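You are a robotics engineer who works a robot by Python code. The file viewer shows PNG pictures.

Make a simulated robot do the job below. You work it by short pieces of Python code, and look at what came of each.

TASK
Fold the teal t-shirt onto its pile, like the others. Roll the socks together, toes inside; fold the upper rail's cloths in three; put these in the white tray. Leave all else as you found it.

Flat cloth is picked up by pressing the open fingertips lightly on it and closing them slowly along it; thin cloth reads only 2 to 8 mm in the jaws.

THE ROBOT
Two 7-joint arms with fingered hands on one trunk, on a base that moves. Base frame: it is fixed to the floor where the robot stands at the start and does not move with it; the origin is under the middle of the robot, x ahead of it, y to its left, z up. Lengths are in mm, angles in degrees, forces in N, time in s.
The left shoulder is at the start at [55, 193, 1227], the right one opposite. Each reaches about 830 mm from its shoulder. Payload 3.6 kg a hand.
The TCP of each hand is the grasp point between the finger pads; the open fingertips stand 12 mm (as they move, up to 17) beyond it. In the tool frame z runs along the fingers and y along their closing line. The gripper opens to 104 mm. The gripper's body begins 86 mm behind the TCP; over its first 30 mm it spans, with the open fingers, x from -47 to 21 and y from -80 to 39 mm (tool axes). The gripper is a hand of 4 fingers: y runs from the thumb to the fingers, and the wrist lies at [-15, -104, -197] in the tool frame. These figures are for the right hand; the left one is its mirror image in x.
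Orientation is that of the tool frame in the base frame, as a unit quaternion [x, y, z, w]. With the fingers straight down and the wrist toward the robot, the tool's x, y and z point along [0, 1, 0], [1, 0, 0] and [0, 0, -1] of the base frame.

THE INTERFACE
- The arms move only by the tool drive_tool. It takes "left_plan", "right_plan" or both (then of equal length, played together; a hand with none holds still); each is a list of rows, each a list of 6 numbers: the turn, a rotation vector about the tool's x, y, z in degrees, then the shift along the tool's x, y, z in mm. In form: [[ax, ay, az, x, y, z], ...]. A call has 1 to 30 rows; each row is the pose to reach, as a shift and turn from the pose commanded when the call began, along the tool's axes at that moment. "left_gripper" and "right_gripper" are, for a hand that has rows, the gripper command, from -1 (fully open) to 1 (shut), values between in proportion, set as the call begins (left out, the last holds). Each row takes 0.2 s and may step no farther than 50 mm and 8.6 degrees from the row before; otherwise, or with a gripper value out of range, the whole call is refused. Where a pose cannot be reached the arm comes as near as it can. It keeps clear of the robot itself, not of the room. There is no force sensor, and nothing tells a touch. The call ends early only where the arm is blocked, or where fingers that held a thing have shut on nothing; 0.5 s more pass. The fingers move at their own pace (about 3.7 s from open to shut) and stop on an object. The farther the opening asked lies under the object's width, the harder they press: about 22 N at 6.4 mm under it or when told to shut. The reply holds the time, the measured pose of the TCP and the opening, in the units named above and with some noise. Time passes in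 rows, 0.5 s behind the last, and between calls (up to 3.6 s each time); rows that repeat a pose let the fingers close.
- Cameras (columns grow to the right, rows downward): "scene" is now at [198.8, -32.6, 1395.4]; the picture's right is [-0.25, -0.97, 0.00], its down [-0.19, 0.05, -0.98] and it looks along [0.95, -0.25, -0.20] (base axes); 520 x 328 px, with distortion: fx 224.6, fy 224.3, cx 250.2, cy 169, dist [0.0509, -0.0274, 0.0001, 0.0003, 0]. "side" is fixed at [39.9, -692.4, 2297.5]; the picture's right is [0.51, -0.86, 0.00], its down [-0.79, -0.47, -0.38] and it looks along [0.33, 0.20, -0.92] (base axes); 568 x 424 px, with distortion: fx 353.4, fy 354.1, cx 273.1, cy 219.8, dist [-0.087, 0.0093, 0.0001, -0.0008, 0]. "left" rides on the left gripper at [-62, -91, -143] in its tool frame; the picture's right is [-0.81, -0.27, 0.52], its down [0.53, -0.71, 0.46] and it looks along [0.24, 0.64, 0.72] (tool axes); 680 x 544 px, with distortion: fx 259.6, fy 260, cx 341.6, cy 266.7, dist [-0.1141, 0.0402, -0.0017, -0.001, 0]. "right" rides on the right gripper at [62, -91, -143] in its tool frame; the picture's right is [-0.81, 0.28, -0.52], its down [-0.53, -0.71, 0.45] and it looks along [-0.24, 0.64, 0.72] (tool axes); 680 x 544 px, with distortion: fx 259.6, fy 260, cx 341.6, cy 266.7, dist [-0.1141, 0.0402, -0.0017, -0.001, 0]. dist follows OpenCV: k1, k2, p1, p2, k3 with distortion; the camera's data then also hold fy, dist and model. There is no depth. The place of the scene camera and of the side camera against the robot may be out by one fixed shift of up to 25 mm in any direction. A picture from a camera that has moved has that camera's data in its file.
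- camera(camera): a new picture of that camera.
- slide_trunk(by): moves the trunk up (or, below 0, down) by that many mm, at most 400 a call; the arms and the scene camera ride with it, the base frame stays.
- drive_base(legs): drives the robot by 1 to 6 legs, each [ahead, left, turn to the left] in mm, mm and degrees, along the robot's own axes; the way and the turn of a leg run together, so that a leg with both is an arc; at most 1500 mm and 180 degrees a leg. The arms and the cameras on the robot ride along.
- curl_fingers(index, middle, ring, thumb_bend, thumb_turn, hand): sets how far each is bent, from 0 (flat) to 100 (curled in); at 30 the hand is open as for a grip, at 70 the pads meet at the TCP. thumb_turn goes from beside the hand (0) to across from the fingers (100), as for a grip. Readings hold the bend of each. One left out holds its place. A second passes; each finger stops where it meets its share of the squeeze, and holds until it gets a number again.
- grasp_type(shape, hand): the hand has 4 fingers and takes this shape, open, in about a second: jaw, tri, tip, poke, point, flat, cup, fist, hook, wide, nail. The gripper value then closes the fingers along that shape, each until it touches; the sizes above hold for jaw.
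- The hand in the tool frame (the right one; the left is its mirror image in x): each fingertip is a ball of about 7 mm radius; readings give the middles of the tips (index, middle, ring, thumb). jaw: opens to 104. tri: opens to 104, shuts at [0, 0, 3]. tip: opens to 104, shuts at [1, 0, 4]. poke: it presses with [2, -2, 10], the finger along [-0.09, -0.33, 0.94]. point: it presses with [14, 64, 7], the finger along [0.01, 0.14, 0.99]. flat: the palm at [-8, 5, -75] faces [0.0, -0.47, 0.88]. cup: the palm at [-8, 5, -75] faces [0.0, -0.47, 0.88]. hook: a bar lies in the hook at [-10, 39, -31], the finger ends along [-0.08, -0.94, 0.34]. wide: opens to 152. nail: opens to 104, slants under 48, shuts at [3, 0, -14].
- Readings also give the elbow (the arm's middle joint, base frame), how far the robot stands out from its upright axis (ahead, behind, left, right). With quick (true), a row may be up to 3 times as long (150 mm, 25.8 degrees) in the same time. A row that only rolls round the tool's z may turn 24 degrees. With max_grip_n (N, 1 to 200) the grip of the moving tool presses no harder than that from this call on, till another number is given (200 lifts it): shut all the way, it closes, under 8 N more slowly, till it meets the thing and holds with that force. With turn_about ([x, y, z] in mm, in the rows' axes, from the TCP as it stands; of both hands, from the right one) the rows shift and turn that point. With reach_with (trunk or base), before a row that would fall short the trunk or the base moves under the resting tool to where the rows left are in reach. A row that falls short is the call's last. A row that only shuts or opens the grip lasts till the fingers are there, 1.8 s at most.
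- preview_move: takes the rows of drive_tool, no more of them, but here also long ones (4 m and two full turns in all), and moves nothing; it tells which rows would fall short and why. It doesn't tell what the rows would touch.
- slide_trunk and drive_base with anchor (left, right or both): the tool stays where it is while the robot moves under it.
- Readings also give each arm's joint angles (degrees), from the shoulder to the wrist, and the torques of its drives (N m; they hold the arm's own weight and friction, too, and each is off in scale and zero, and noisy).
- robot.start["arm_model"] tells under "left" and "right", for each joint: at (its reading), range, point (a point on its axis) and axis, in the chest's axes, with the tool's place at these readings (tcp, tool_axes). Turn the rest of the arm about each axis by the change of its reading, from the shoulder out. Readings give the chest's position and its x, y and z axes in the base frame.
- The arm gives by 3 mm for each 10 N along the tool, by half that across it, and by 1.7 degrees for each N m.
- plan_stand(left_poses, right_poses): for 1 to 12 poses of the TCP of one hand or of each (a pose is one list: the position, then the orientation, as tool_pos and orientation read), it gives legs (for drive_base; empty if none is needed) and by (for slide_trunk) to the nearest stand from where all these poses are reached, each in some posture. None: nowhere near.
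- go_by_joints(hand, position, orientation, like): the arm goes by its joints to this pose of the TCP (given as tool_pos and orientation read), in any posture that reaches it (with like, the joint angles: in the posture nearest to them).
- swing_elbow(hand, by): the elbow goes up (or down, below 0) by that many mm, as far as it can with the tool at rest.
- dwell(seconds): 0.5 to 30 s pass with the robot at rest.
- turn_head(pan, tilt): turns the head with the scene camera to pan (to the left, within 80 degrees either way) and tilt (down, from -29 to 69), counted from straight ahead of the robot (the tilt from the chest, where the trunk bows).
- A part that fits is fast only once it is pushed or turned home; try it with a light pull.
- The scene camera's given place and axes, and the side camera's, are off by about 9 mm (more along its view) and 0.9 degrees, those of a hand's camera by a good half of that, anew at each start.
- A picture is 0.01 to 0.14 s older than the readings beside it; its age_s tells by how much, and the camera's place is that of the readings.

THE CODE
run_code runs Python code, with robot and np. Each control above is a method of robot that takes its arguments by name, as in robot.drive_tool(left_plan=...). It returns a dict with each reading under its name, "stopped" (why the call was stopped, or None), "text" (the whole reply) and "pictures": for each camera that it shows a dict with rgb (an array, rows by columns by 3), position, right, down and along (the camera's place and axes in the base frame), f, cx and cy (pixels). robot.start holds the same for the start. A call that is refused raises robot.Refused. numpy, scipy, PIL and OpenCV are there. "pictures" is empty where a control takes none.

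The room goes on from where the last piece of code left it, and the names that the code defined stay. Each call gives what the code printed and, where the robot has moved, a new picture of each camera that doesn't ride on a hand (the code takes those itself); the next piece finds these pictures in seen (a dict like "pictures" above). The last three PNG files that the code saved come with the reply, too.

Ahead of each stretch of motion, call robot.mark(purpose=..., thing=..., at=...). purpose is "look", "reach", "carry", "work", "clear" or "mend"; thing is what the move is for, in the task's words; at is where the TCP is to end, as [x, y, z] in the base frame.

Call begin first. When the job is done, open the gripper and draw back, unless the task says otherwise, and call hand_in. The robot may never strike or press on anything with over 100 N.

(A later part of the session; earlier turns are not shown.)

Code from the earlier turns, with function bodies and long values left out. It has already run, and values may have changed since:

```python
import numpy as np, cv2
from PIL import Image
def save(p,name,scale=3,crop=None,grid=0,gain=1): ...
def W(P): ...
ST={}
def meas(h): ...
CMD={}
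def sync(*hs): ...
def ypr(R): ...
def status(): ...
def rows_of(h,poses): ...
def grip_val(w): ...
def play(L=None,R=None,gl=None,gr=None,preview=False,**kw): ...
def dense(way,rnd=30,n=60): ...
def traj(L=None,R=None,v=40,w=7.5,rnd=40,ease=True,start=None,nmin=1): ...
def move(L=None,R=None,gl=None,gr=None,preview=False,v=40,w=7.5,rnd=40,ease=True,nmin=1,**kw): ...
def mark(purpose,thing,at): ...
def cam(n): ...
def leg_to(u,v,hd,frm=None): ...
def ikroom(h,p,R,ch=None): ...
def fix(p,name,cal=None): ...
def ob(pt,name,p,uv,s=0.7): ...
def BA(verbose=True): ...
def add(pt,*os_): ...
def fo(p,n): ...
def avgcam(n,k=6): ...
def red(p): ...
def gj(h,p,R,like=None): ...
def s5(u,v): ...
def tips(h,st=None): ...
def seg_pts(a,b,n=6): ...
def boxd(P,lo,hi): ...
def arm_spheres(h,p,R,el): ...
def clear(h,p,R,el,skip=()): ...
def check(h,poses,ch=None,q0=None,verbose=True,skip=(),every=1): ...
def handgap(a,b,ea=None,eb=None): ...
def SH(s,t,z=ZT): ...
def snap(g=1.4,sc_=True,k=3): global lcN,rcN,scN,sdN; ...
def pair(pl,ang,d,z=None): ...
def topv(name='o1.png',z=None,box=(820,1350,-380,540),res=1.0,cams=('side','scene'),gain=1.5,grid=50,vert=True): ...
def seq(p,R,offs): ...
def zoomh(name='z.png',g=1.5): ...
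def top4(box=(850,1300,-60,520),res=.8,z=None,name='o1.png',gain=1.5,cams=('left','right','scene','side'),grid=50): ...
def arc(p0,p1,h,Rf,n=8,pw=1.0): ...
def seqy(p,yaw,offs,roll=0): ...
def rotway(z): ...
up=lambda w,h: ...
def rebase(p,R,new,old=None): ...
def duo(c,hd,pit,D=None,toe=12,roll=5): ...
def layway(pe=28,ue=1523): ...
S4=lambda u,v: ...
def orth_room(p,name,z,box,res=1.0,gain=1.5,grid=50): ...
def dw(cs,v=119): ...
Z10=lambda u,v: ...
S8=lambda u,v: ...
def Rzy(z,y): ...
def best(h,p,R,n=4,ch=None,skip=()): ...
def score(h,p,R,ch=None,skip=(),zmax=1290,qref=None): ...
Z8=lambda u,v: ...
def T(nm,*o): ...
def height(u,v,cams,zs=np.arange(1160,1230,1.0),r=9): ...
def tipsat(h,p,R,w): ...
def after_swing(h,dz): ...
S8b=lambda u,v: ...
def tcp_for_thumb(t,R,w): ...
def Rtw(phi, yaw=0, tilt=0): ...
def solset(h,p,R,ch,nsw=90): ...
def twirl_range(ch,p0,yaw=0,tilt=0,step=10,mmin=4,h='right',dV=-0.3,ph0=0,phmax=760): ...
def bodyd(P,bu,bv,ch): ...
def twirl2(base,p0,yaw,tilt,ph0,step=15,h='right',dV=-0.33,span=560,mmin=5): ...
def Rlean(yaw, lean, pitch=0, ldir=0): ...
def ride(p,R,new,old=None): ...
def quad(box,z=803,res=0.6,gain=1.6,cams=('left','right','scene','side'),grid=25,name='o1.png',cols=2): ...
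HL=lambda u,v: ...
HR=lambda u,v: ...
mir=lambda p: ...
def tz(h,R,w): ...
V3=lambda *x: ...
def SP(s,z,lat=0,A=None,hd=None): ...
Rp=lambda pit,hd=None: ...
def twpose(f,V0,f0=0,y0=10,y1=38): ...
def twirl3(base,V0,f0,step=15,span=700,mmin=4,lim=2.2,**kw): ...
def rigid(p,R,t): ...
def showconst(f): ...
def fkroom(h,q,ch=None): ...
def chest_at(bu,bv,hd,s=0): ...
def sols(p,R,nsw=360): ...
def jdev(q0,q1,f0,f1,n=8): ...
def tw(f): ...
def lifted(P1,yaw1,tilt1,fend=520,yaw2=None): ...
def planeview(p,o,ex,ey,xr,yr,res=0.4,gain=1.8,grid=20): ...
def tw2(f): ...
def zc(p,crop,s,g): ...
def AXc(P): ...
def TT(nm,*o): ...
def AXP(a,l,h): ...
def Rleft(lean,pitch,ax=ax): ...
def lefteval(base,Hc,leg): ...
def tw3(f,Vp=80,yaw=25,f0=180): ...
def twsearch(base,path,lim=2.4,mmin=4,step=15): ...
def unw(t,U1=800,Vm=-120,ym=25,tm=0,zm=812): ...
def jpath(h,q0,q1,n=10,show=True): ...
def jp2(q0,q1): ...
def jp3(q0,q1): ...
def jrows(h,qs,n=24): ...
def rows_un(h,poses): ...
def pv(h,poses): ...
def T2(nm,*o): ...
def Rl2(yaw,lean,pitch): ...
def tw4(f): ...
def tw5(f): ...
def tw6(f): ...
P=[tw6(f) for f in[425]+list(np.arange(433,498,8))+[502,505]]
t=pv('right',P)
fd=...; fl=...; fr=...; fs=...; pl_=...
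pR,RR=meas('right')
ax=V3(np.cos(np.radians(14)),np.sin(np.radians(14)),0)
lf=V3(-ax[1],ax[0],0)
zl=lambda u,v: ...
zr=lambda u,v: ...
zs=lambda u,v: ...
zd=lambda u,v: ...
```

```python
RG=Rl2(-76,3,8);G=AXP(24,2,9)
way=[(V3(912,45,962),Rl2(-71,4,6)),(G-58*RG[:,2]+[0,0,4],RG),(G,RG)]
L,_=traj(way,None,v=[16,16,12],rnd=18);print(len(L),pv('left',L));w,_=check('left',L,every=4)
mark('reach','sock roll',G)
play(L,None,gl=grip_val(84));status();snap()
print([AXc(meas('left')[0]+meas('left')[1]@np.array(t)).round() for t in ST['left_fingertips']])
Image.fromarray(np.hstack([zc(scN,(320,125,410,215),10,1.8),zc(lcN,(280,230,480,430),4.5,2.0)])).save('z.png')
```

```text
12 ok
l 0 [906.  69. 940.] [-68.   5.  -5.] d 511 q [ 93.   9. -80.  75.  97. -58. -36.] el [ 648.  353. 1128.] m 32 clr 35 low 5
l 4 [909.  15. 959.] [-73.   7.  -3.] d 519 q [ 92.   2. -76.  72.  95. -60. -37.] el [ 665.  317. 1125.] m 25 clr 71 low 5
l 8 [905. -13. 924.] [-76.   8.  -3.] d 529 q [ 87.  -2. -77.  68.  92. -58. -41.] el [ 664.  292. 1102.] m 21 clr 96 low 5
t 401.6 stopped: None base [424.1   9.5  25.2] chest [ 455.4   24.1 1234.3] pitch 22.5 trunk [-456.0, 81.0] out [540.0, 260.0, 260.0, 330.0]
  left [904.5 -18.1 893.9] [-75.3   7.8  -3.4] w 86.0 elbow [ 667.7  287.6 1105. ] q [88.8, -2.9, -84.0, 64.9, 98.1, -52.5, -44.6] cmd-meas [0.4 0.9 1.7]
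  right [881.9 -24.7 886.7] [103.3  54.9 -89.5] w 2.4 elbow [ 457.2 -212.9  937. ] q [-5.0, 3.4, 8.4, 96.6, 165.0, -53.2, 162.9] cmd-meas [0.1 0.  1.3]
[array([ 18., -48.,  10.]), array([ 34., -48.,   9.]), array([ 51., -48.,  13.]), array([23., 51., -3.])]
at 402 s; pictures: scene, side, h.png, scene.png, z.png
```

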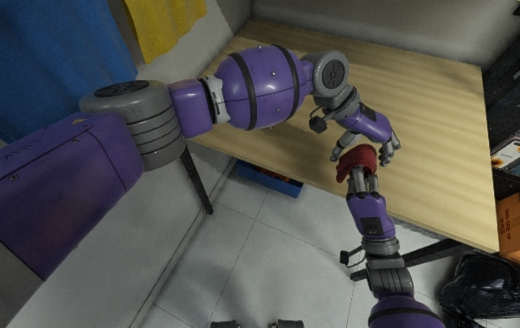

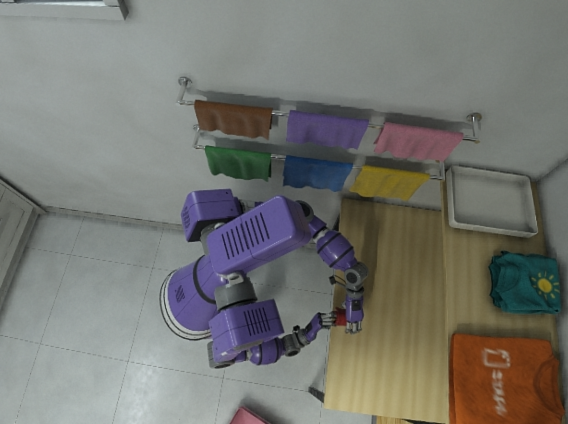

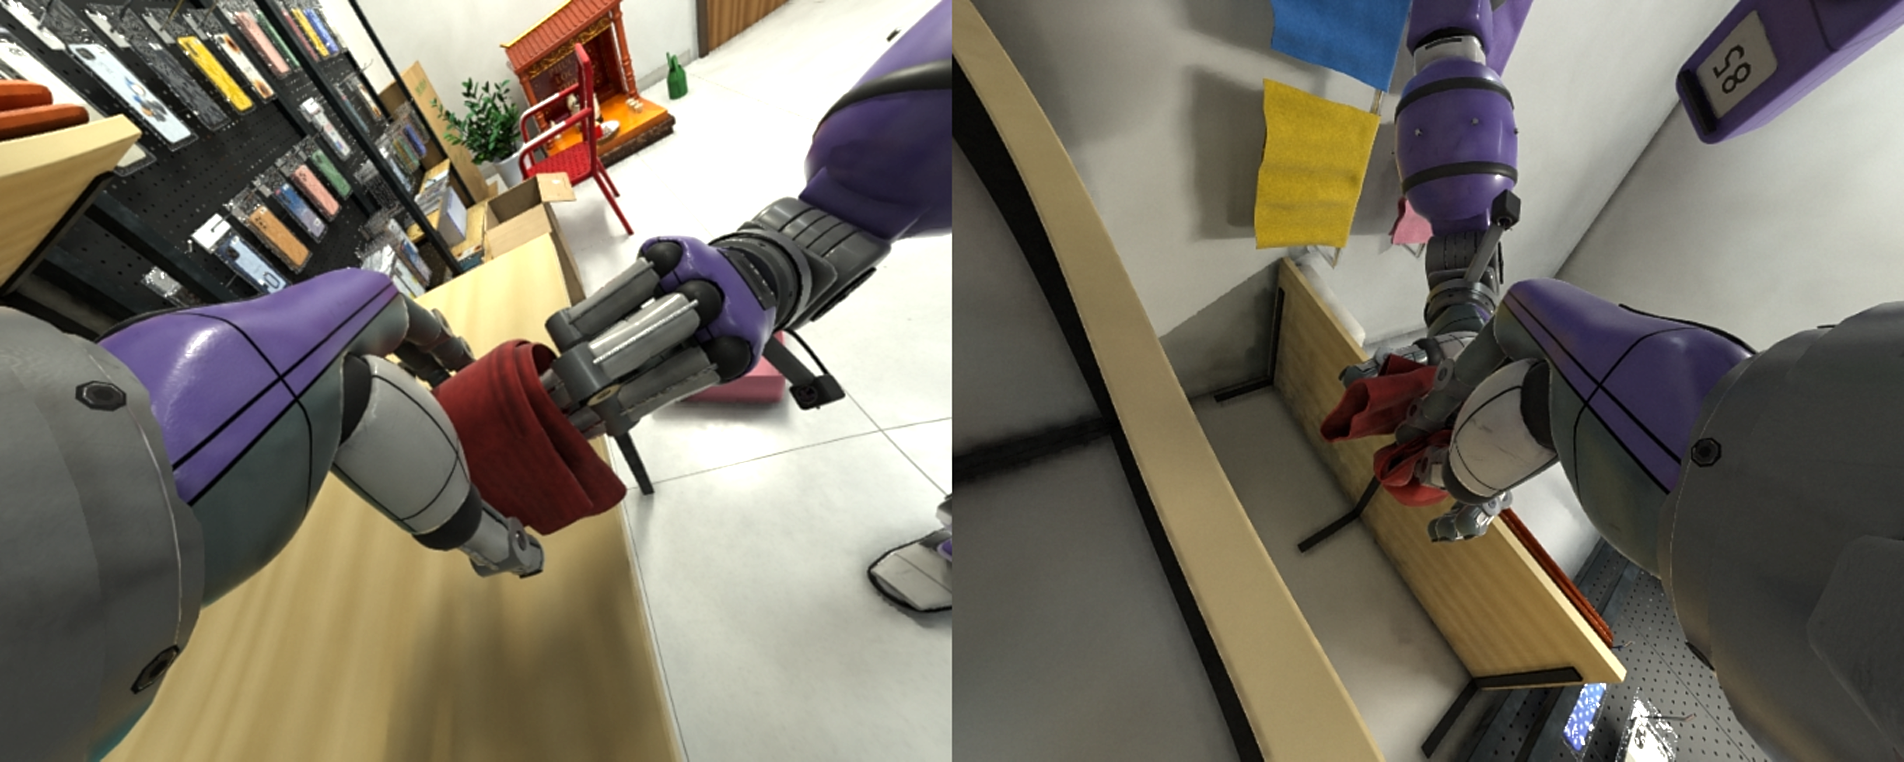

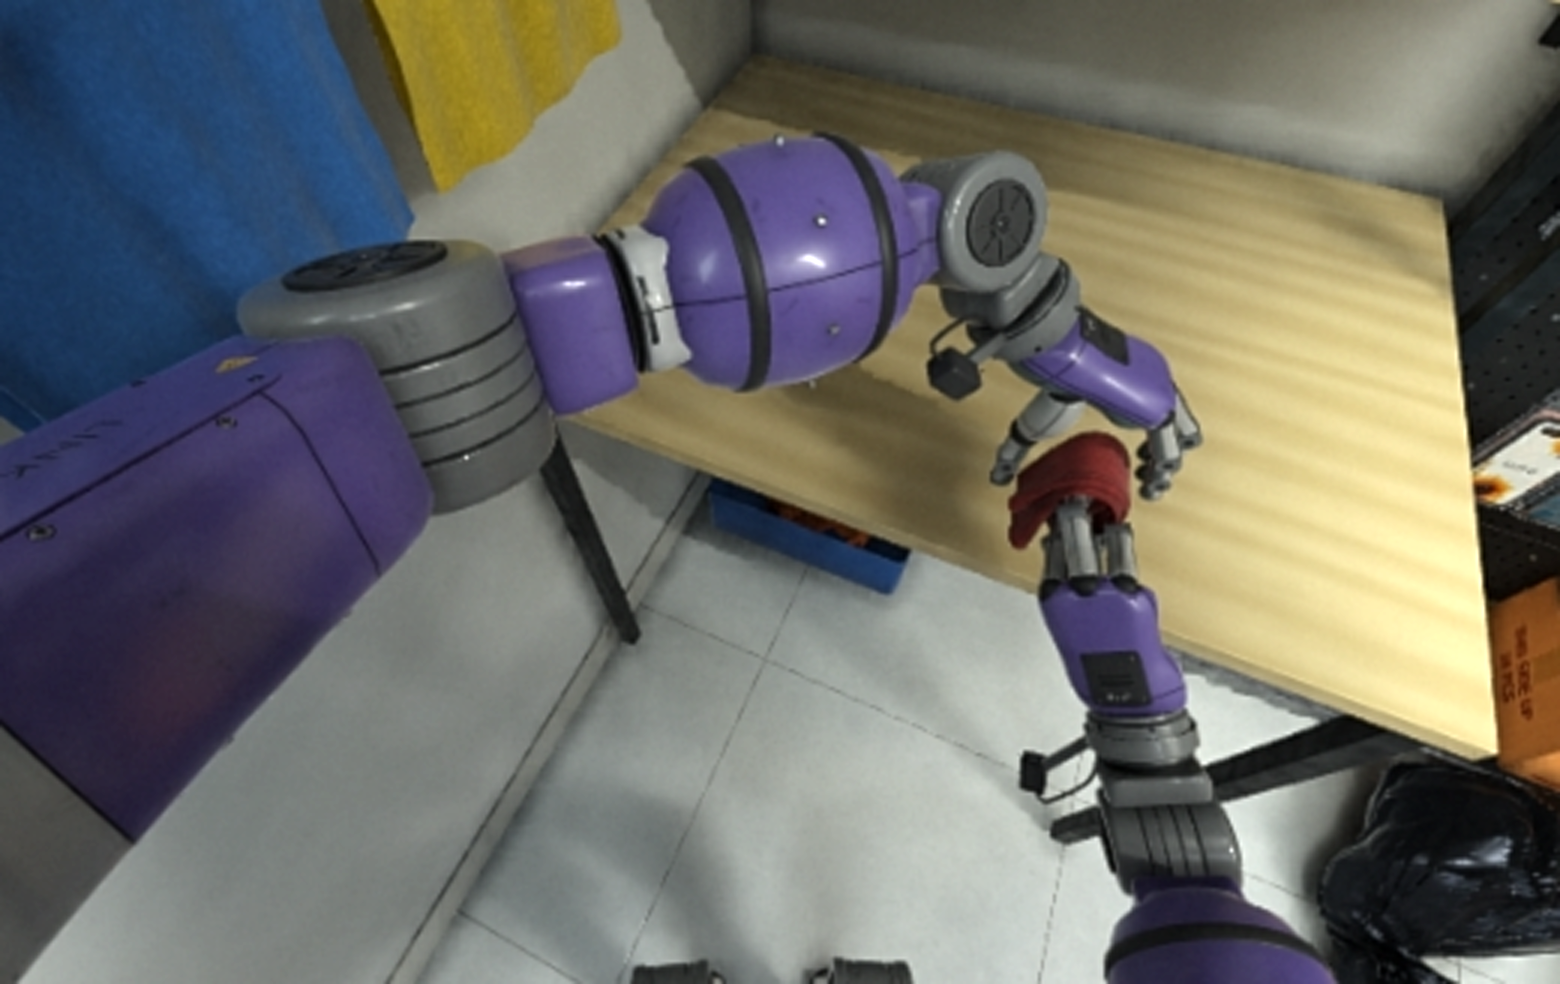

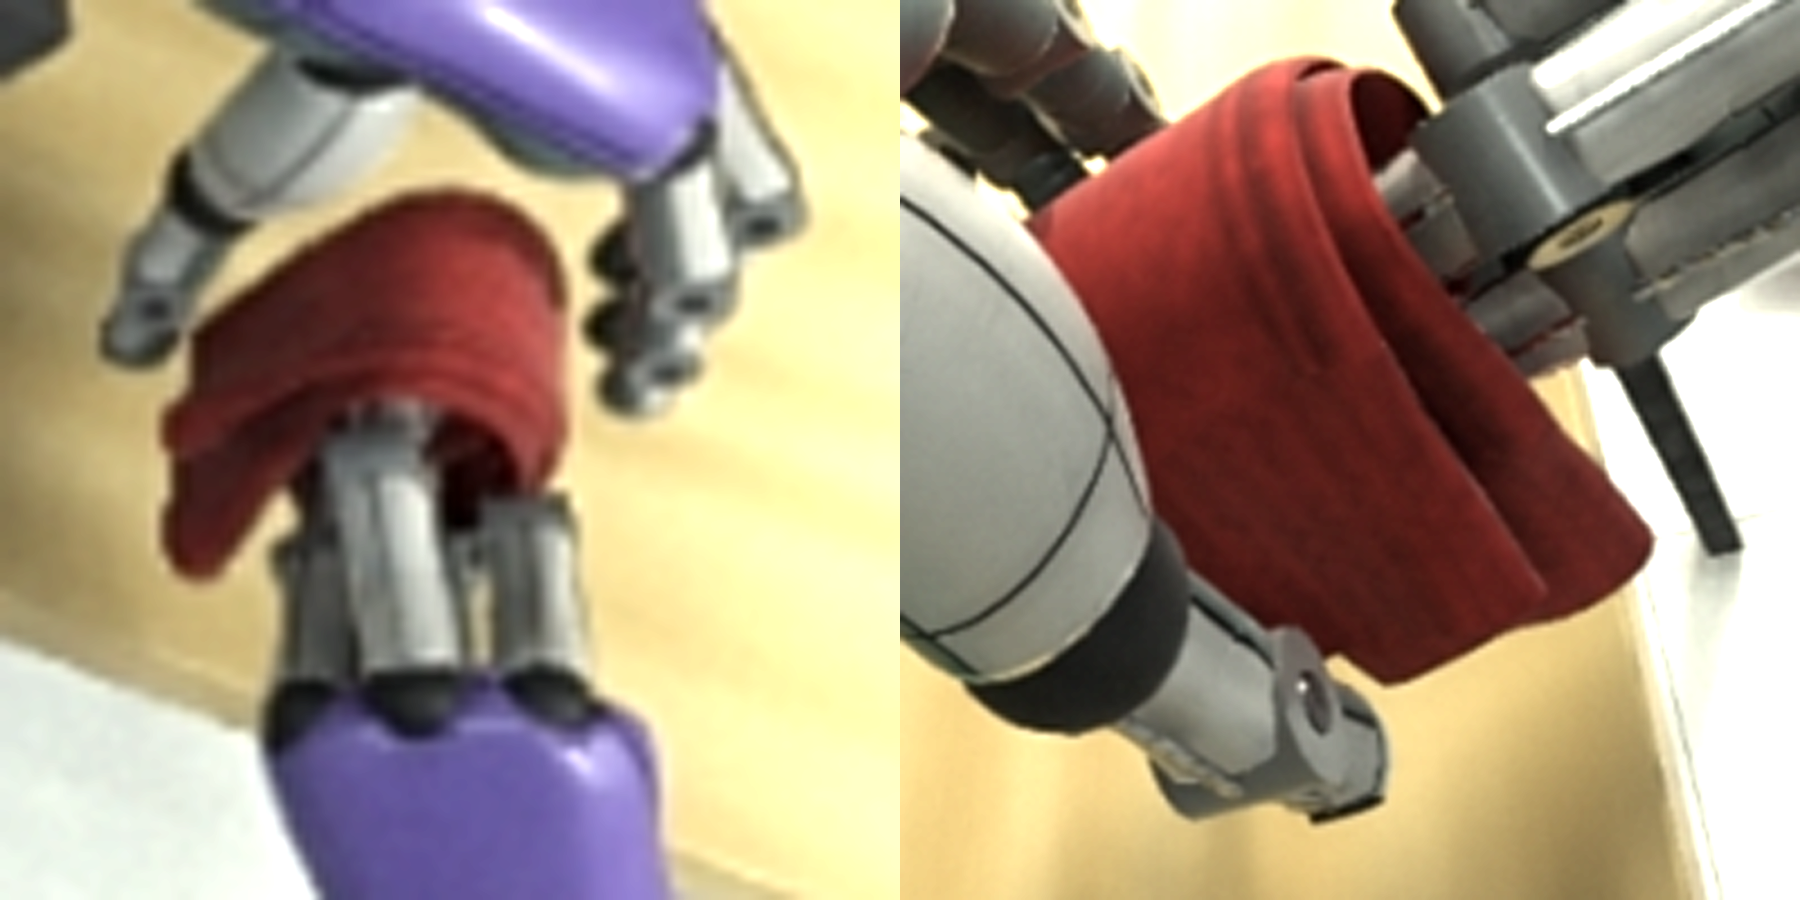

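```python
status()
snap()
import inspect
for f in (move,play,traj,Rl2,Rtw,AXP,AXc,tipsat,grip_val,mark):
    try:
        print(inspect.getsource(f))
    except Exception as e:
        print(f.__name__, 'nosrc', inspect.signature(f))
```

```text
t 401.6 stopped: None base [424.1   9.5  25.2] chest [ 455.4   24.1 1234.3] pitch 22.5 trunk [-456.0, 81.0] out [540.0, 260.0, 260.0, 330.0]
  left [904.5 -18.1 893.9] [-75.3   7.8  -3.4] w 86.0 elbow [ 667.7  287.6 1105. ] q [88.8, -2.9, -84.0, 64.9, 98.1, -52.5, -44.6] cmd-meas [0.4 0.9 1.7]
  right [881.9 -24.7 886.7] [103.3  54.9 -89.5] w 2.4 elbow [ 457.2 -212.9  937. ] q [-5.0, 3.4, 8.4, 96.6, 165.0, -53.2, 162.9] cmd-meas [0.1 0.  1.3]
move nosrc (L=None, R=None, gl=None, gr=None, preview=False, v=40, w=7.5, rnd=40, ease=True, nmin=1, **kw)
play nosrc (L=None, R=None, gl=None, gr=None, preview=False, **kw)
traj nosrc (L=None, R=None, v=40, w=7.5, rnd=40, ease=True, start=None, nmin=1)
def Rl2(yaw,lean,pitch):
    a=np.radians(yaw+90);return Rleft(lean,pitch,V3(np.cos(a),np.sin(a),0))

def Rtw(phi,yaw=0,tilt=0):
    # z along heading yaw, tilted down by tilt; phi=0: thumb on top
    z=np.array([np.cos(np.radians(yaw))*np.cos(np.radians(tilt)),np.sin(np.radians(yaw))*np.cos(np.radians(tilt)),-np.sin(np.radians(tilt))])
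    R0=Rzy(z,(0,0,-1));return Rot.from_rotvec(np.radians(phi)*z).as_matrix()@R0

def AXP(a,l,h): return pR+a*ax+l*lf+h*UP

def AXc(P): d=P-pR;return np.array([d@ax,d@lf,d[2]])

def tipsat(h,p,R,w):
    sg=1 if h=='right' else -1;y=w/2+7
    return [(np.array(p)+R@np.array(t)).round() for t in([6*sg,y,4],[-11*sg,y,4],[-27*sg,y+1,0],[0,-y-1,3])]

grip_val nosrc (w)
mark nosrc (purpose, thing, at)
at 402 s; pictures: h.png, scene.png
```

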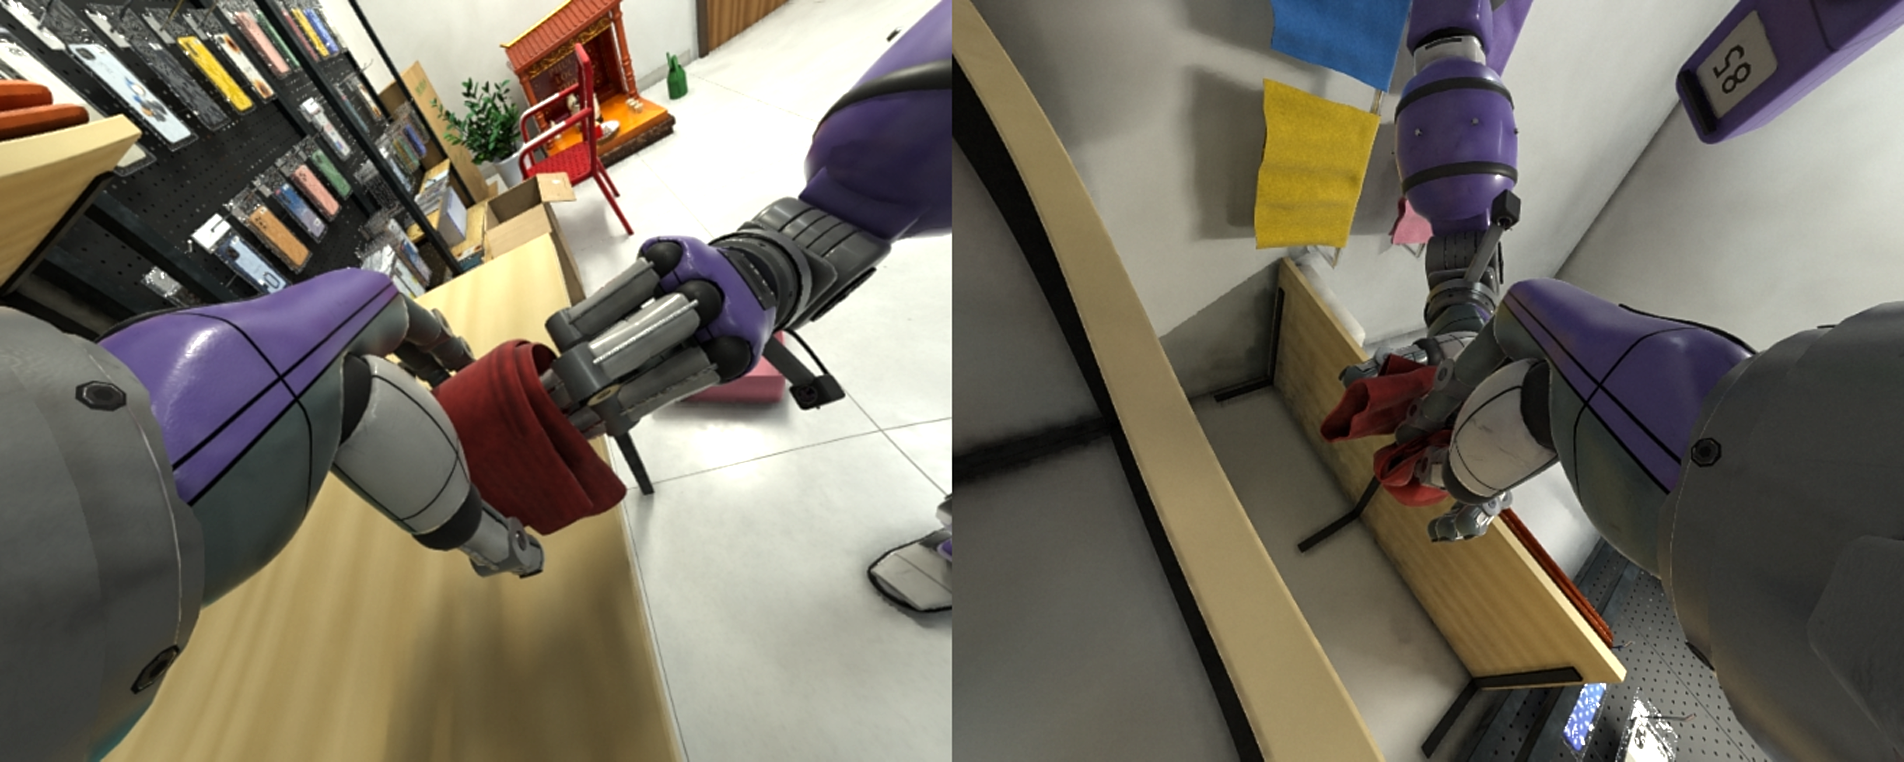

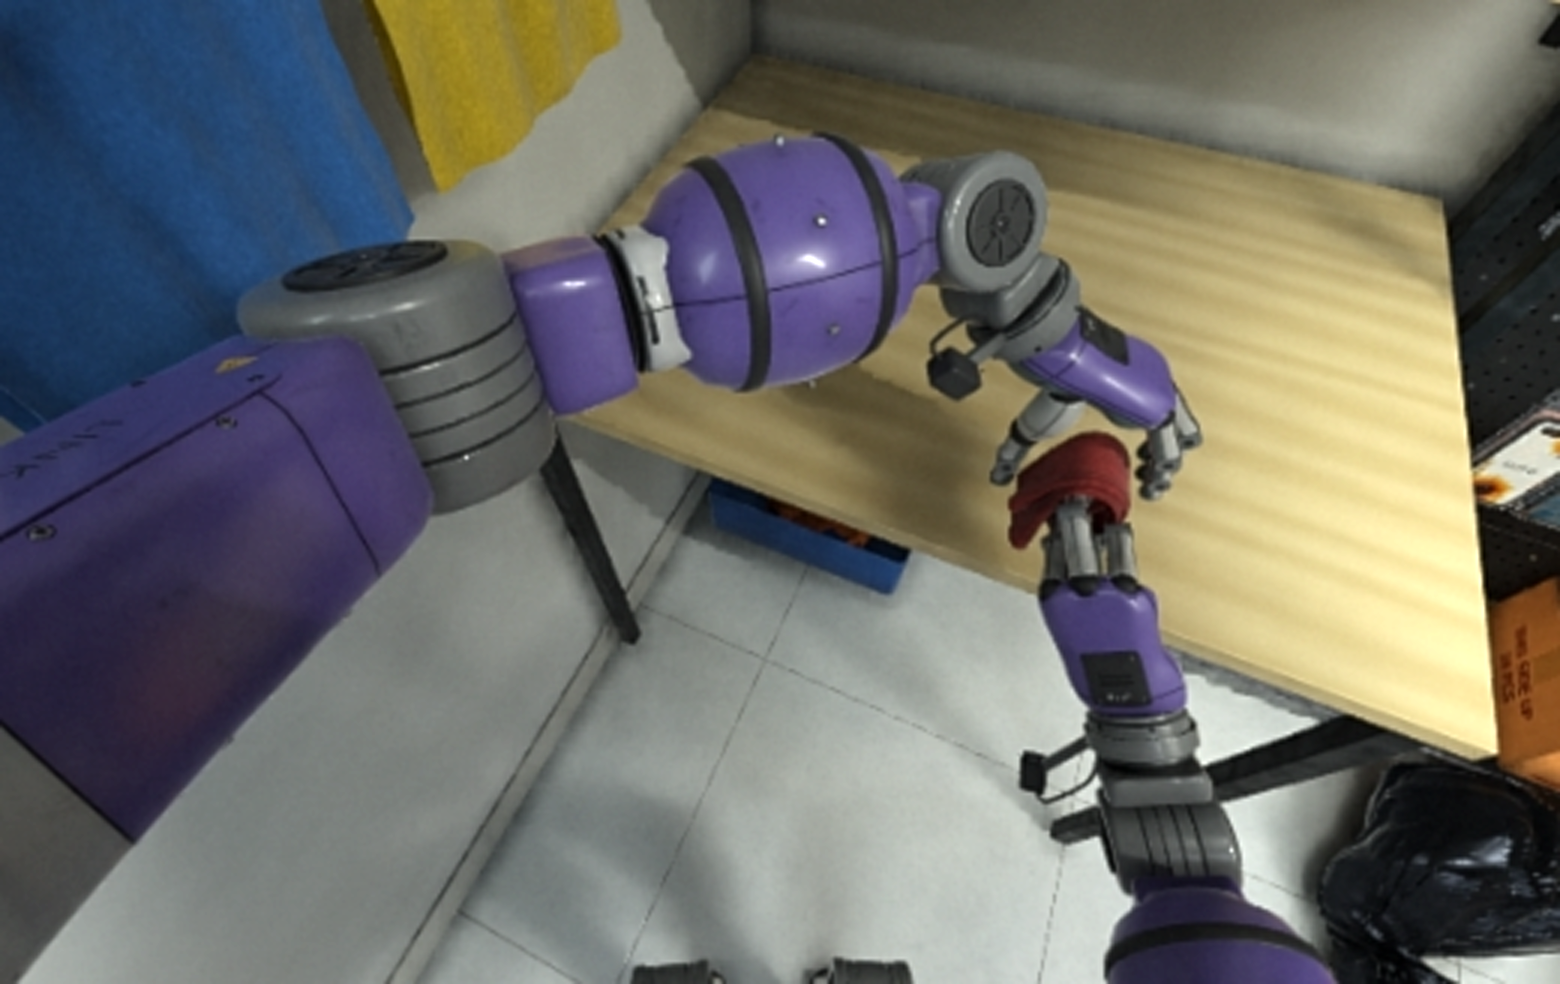

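```python
import os
G2=G+V3(0,0,3)
mark('reach','socks',G2)
L=[(G+V3(0,0,1.5),RG),(G2,RG)]+[(G2,RG)]*9
r=play(L=L,gl=grip_val(24),max_grip_n=7)
status();snap()
```

```text
t 404.4 stopped: None base [424.1   9.5  25.2] chest [ 455.4   24.1 1234.3] pitch 22.5 trunk [-456.0, 81.0] out [540.0, 260.0, 260.0, 330.0]
  left [904.9 -18.7 897.3] [-75.3   7.9  -3.4] w 15.7 elbow [ 667.7  287.6 1106. ] q [89.1, -2.8, -83.9, 65.2, 98.0, -52.6, -44.1] cmd-meas [0.  1.5 1.3]
  right [881.3 -24.3 886.2] [103.4  54.9 -89.4] w 2.5 elbow [ 455.9 -213.5  937. ] q [-5.0, 3.4, 8.3, 96.6, 165.0, -53.2, 162.9] cmd-meas [ 0.7 -0.4  1.8]
at 404 s; pictures: scene, side, h.png, scene.png
```

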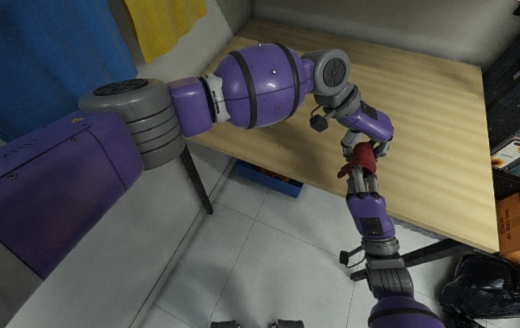

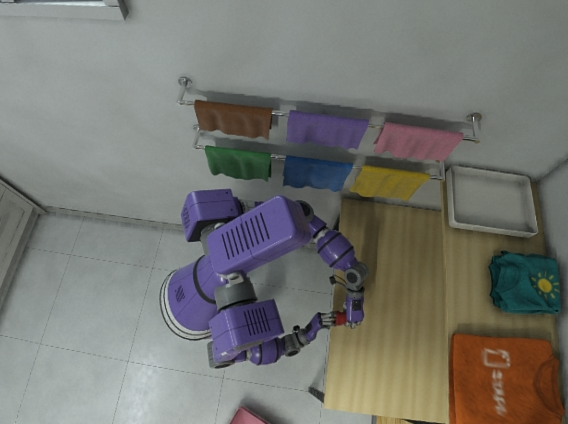

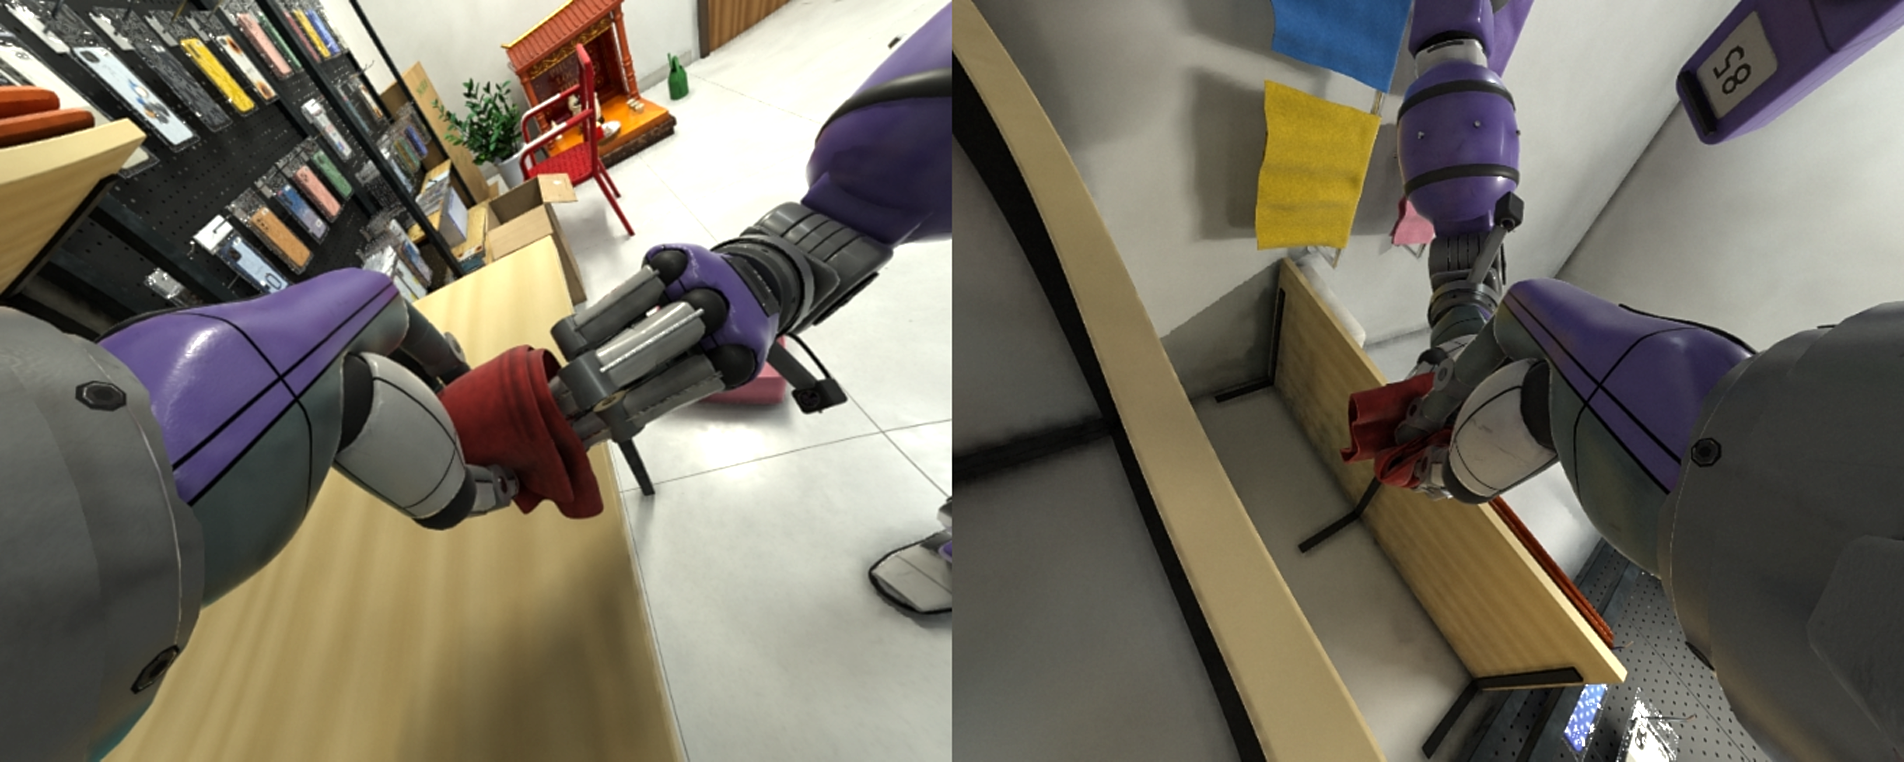

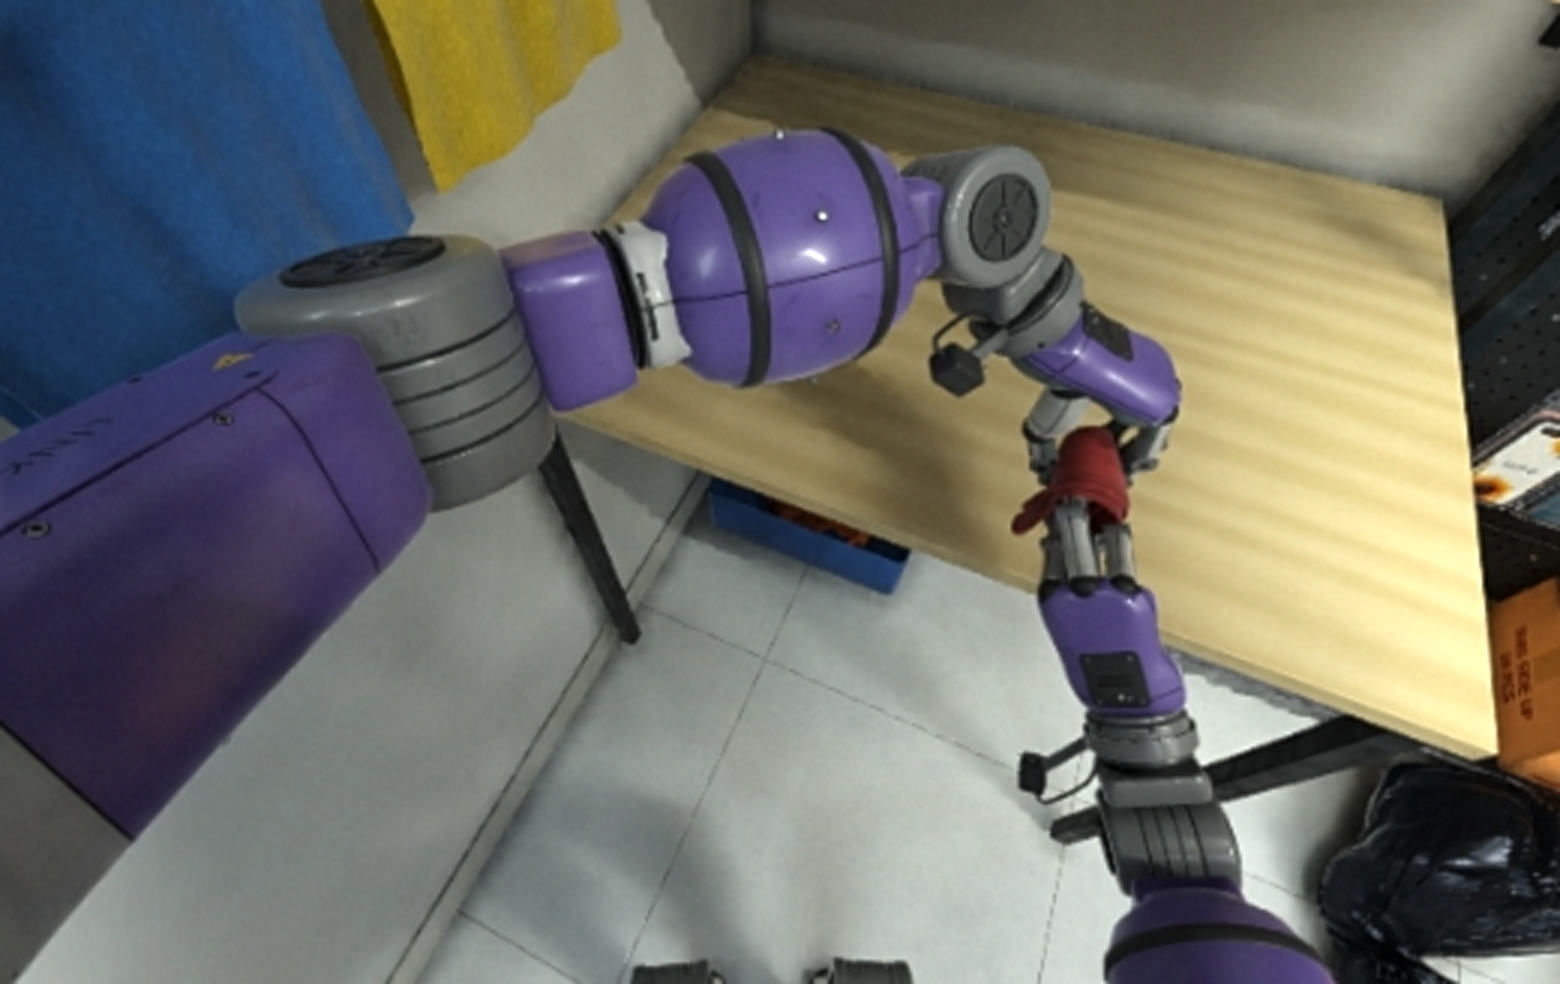

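```python
print([k for k in ST.keys()])
for k in ST:
    if 'tip' in k or 'bend' in k or 'finger' in k: print(k,ST[k])
a=zc(lcN,(290,220,470,400),5,1.8);b=zc(rcN,(240,230,420,410),5,1.8)
Image.fromarray(np.hstack([a,b])).save('z.png')
```

```text
['stopped', 'time_s', 'left_tool_pos', 'left_orientation', 'left_gripper_width', 'left_shape', 'left_bend', 'left_fingertips', 'left_joint angles', 'left_joint torques', 'left_elbow', 'right_tool_pos', 'right_orientation', 'right_gripper_width', 'right_shape', 'right_bend', 'right_fingertips', 'right_joint angles', 'right_joint torques', 'right_elbow', 'trunk travel left (down, up)', 'robot x, y, heading', 'stands out', 'chest position', 'chest axes', 'head pan, tilt', 'arm_model', 'stopped in leg 1', "left joints allow a turn about the tool's z of", "right joints allow a turn about the tool's z of", 'stopped in row 8 (left hand)', 'cut short']
left_bend [63.0, 67.0, 70.0, 62.0, 100.0]
left_fingertips [[-6.4, 15.6, 5.4], [10.8, 11.0, 4.4], [27.9, 6.3, 0.1], [0.3, -19.0, 3.2]]
right_bend [70.0, 66.0, 100.0, 69.0, 100.0]
right_fingertips [[7.9, 2.8, 3.8], [-9.0, 12.5, 3.1], [-24.9, -4.0, -66.7], [-6.5, -7.4, 2.3]]
at 404 s; pictures: z.png
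```

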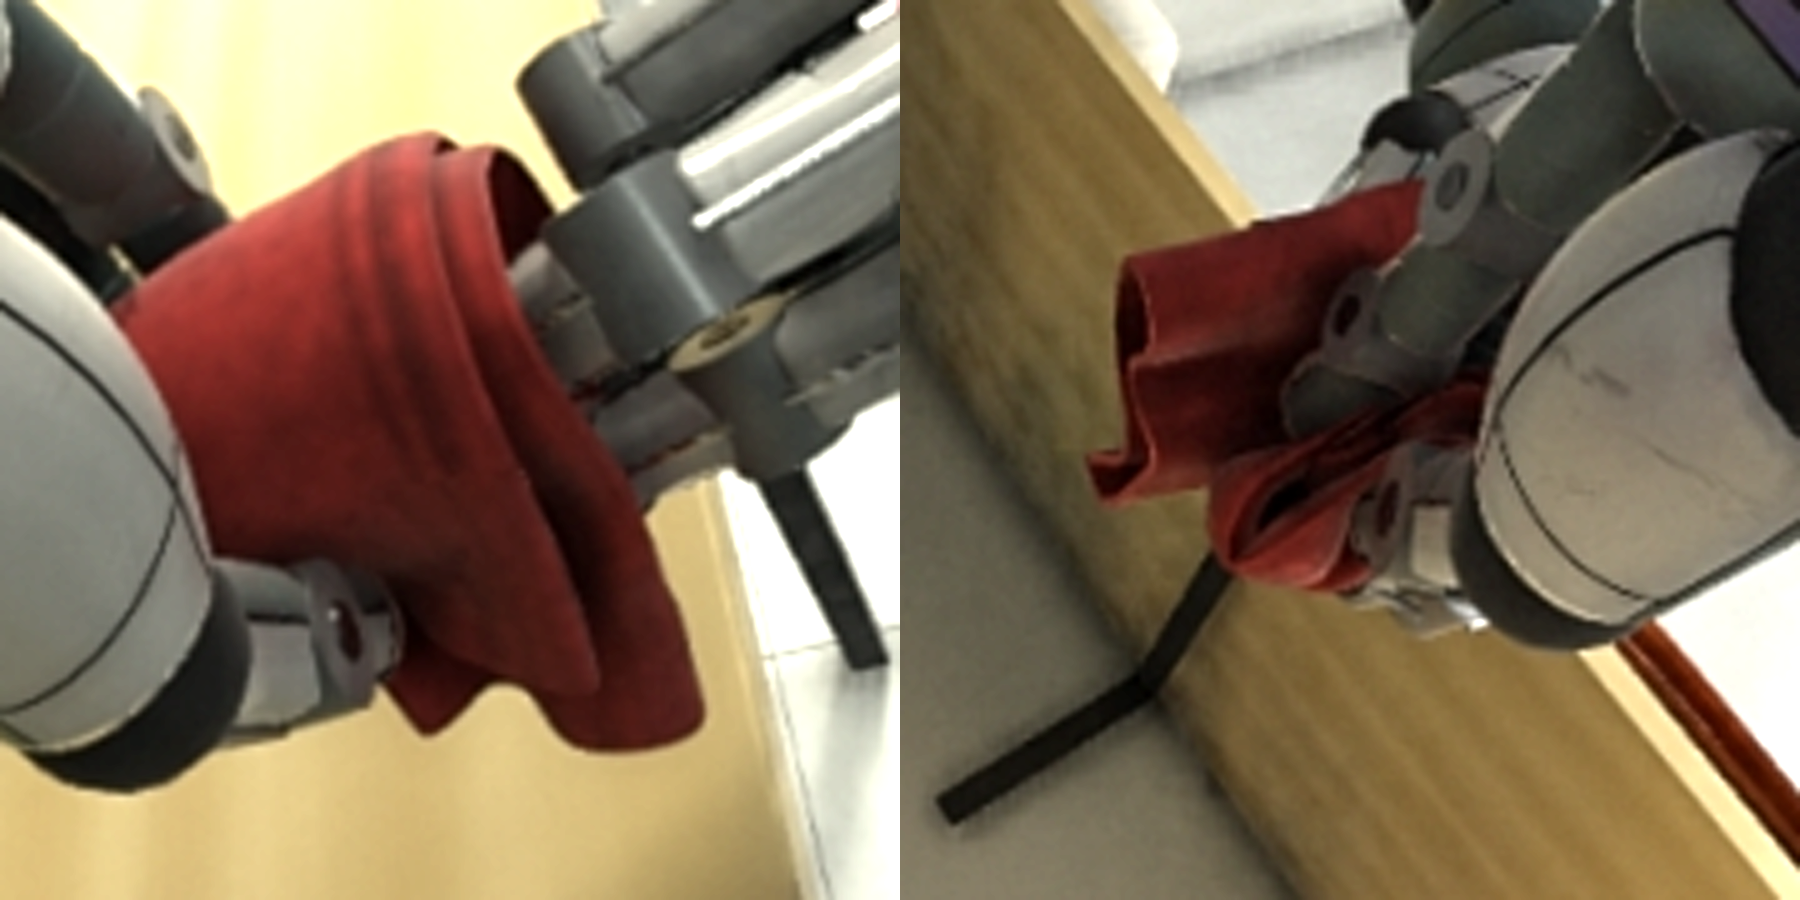

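```python
p,R=CMD['right']
RR=Rtw(503,14)
poses=[(p,R)]*2+traj(R=[(p-ax*42,RR)],v=6)[1]
print(pv('right',poses))
mark('clear','socks',p-ax*42)
r=play(R=poses,gr=grip_val(13))
status();snap()
a=zc(lcN,(290,220,470,400),5,1.8);b=zc(rcN,(240,230,420,410),5,1.8)
Image.fromarray(np.hstack([a,b])).save('z.png')
print(ST['left_fingertips'],ST['right_fingertips'])
```

```text
ok
t 407.6 stopped: None base [424.1   9.5  25.2] chest [ 455.4   24.1 1234.3] pitch 22.5 trunk [-456.0, 81.0] out [540.0, 260.0, 260.0, 320.0]
  left [904.6 -18.2 896.7] [-75.3   7.8  -3.4] w 7.5 elbow [ 667.7  287.6 1106. ] q [89.1, -2.8, -83.9, 65.3, 98.0, -52.6, -44.2] cmd-meas [0.4 1.  1.9]
  right [841.  -34.8 886.8] [103.8  52.9 -90.3] w 12.9 elbow [ 423.3 -221.5  953. ] q [-11.8, 2.2, 8.7, 100.3, 164.1, -56.2, 160.8] cmd-meas [ 0.2 -0.1  1.2]
[[-5.8, 8.9, 4.6], [11.4, 6.8, 4.5], [27.7, 2.6, 0.2], [0.3, -19.0, 3.2]] [[8.5, 13.2, 3.7], [-8.8, 14.4, 4.4], [-25.3, -6.6, -56.4], [1.0, -16.3, 3.8]]
at 408 s; pictures: scene, side, h.png, scene.png, z.png
```

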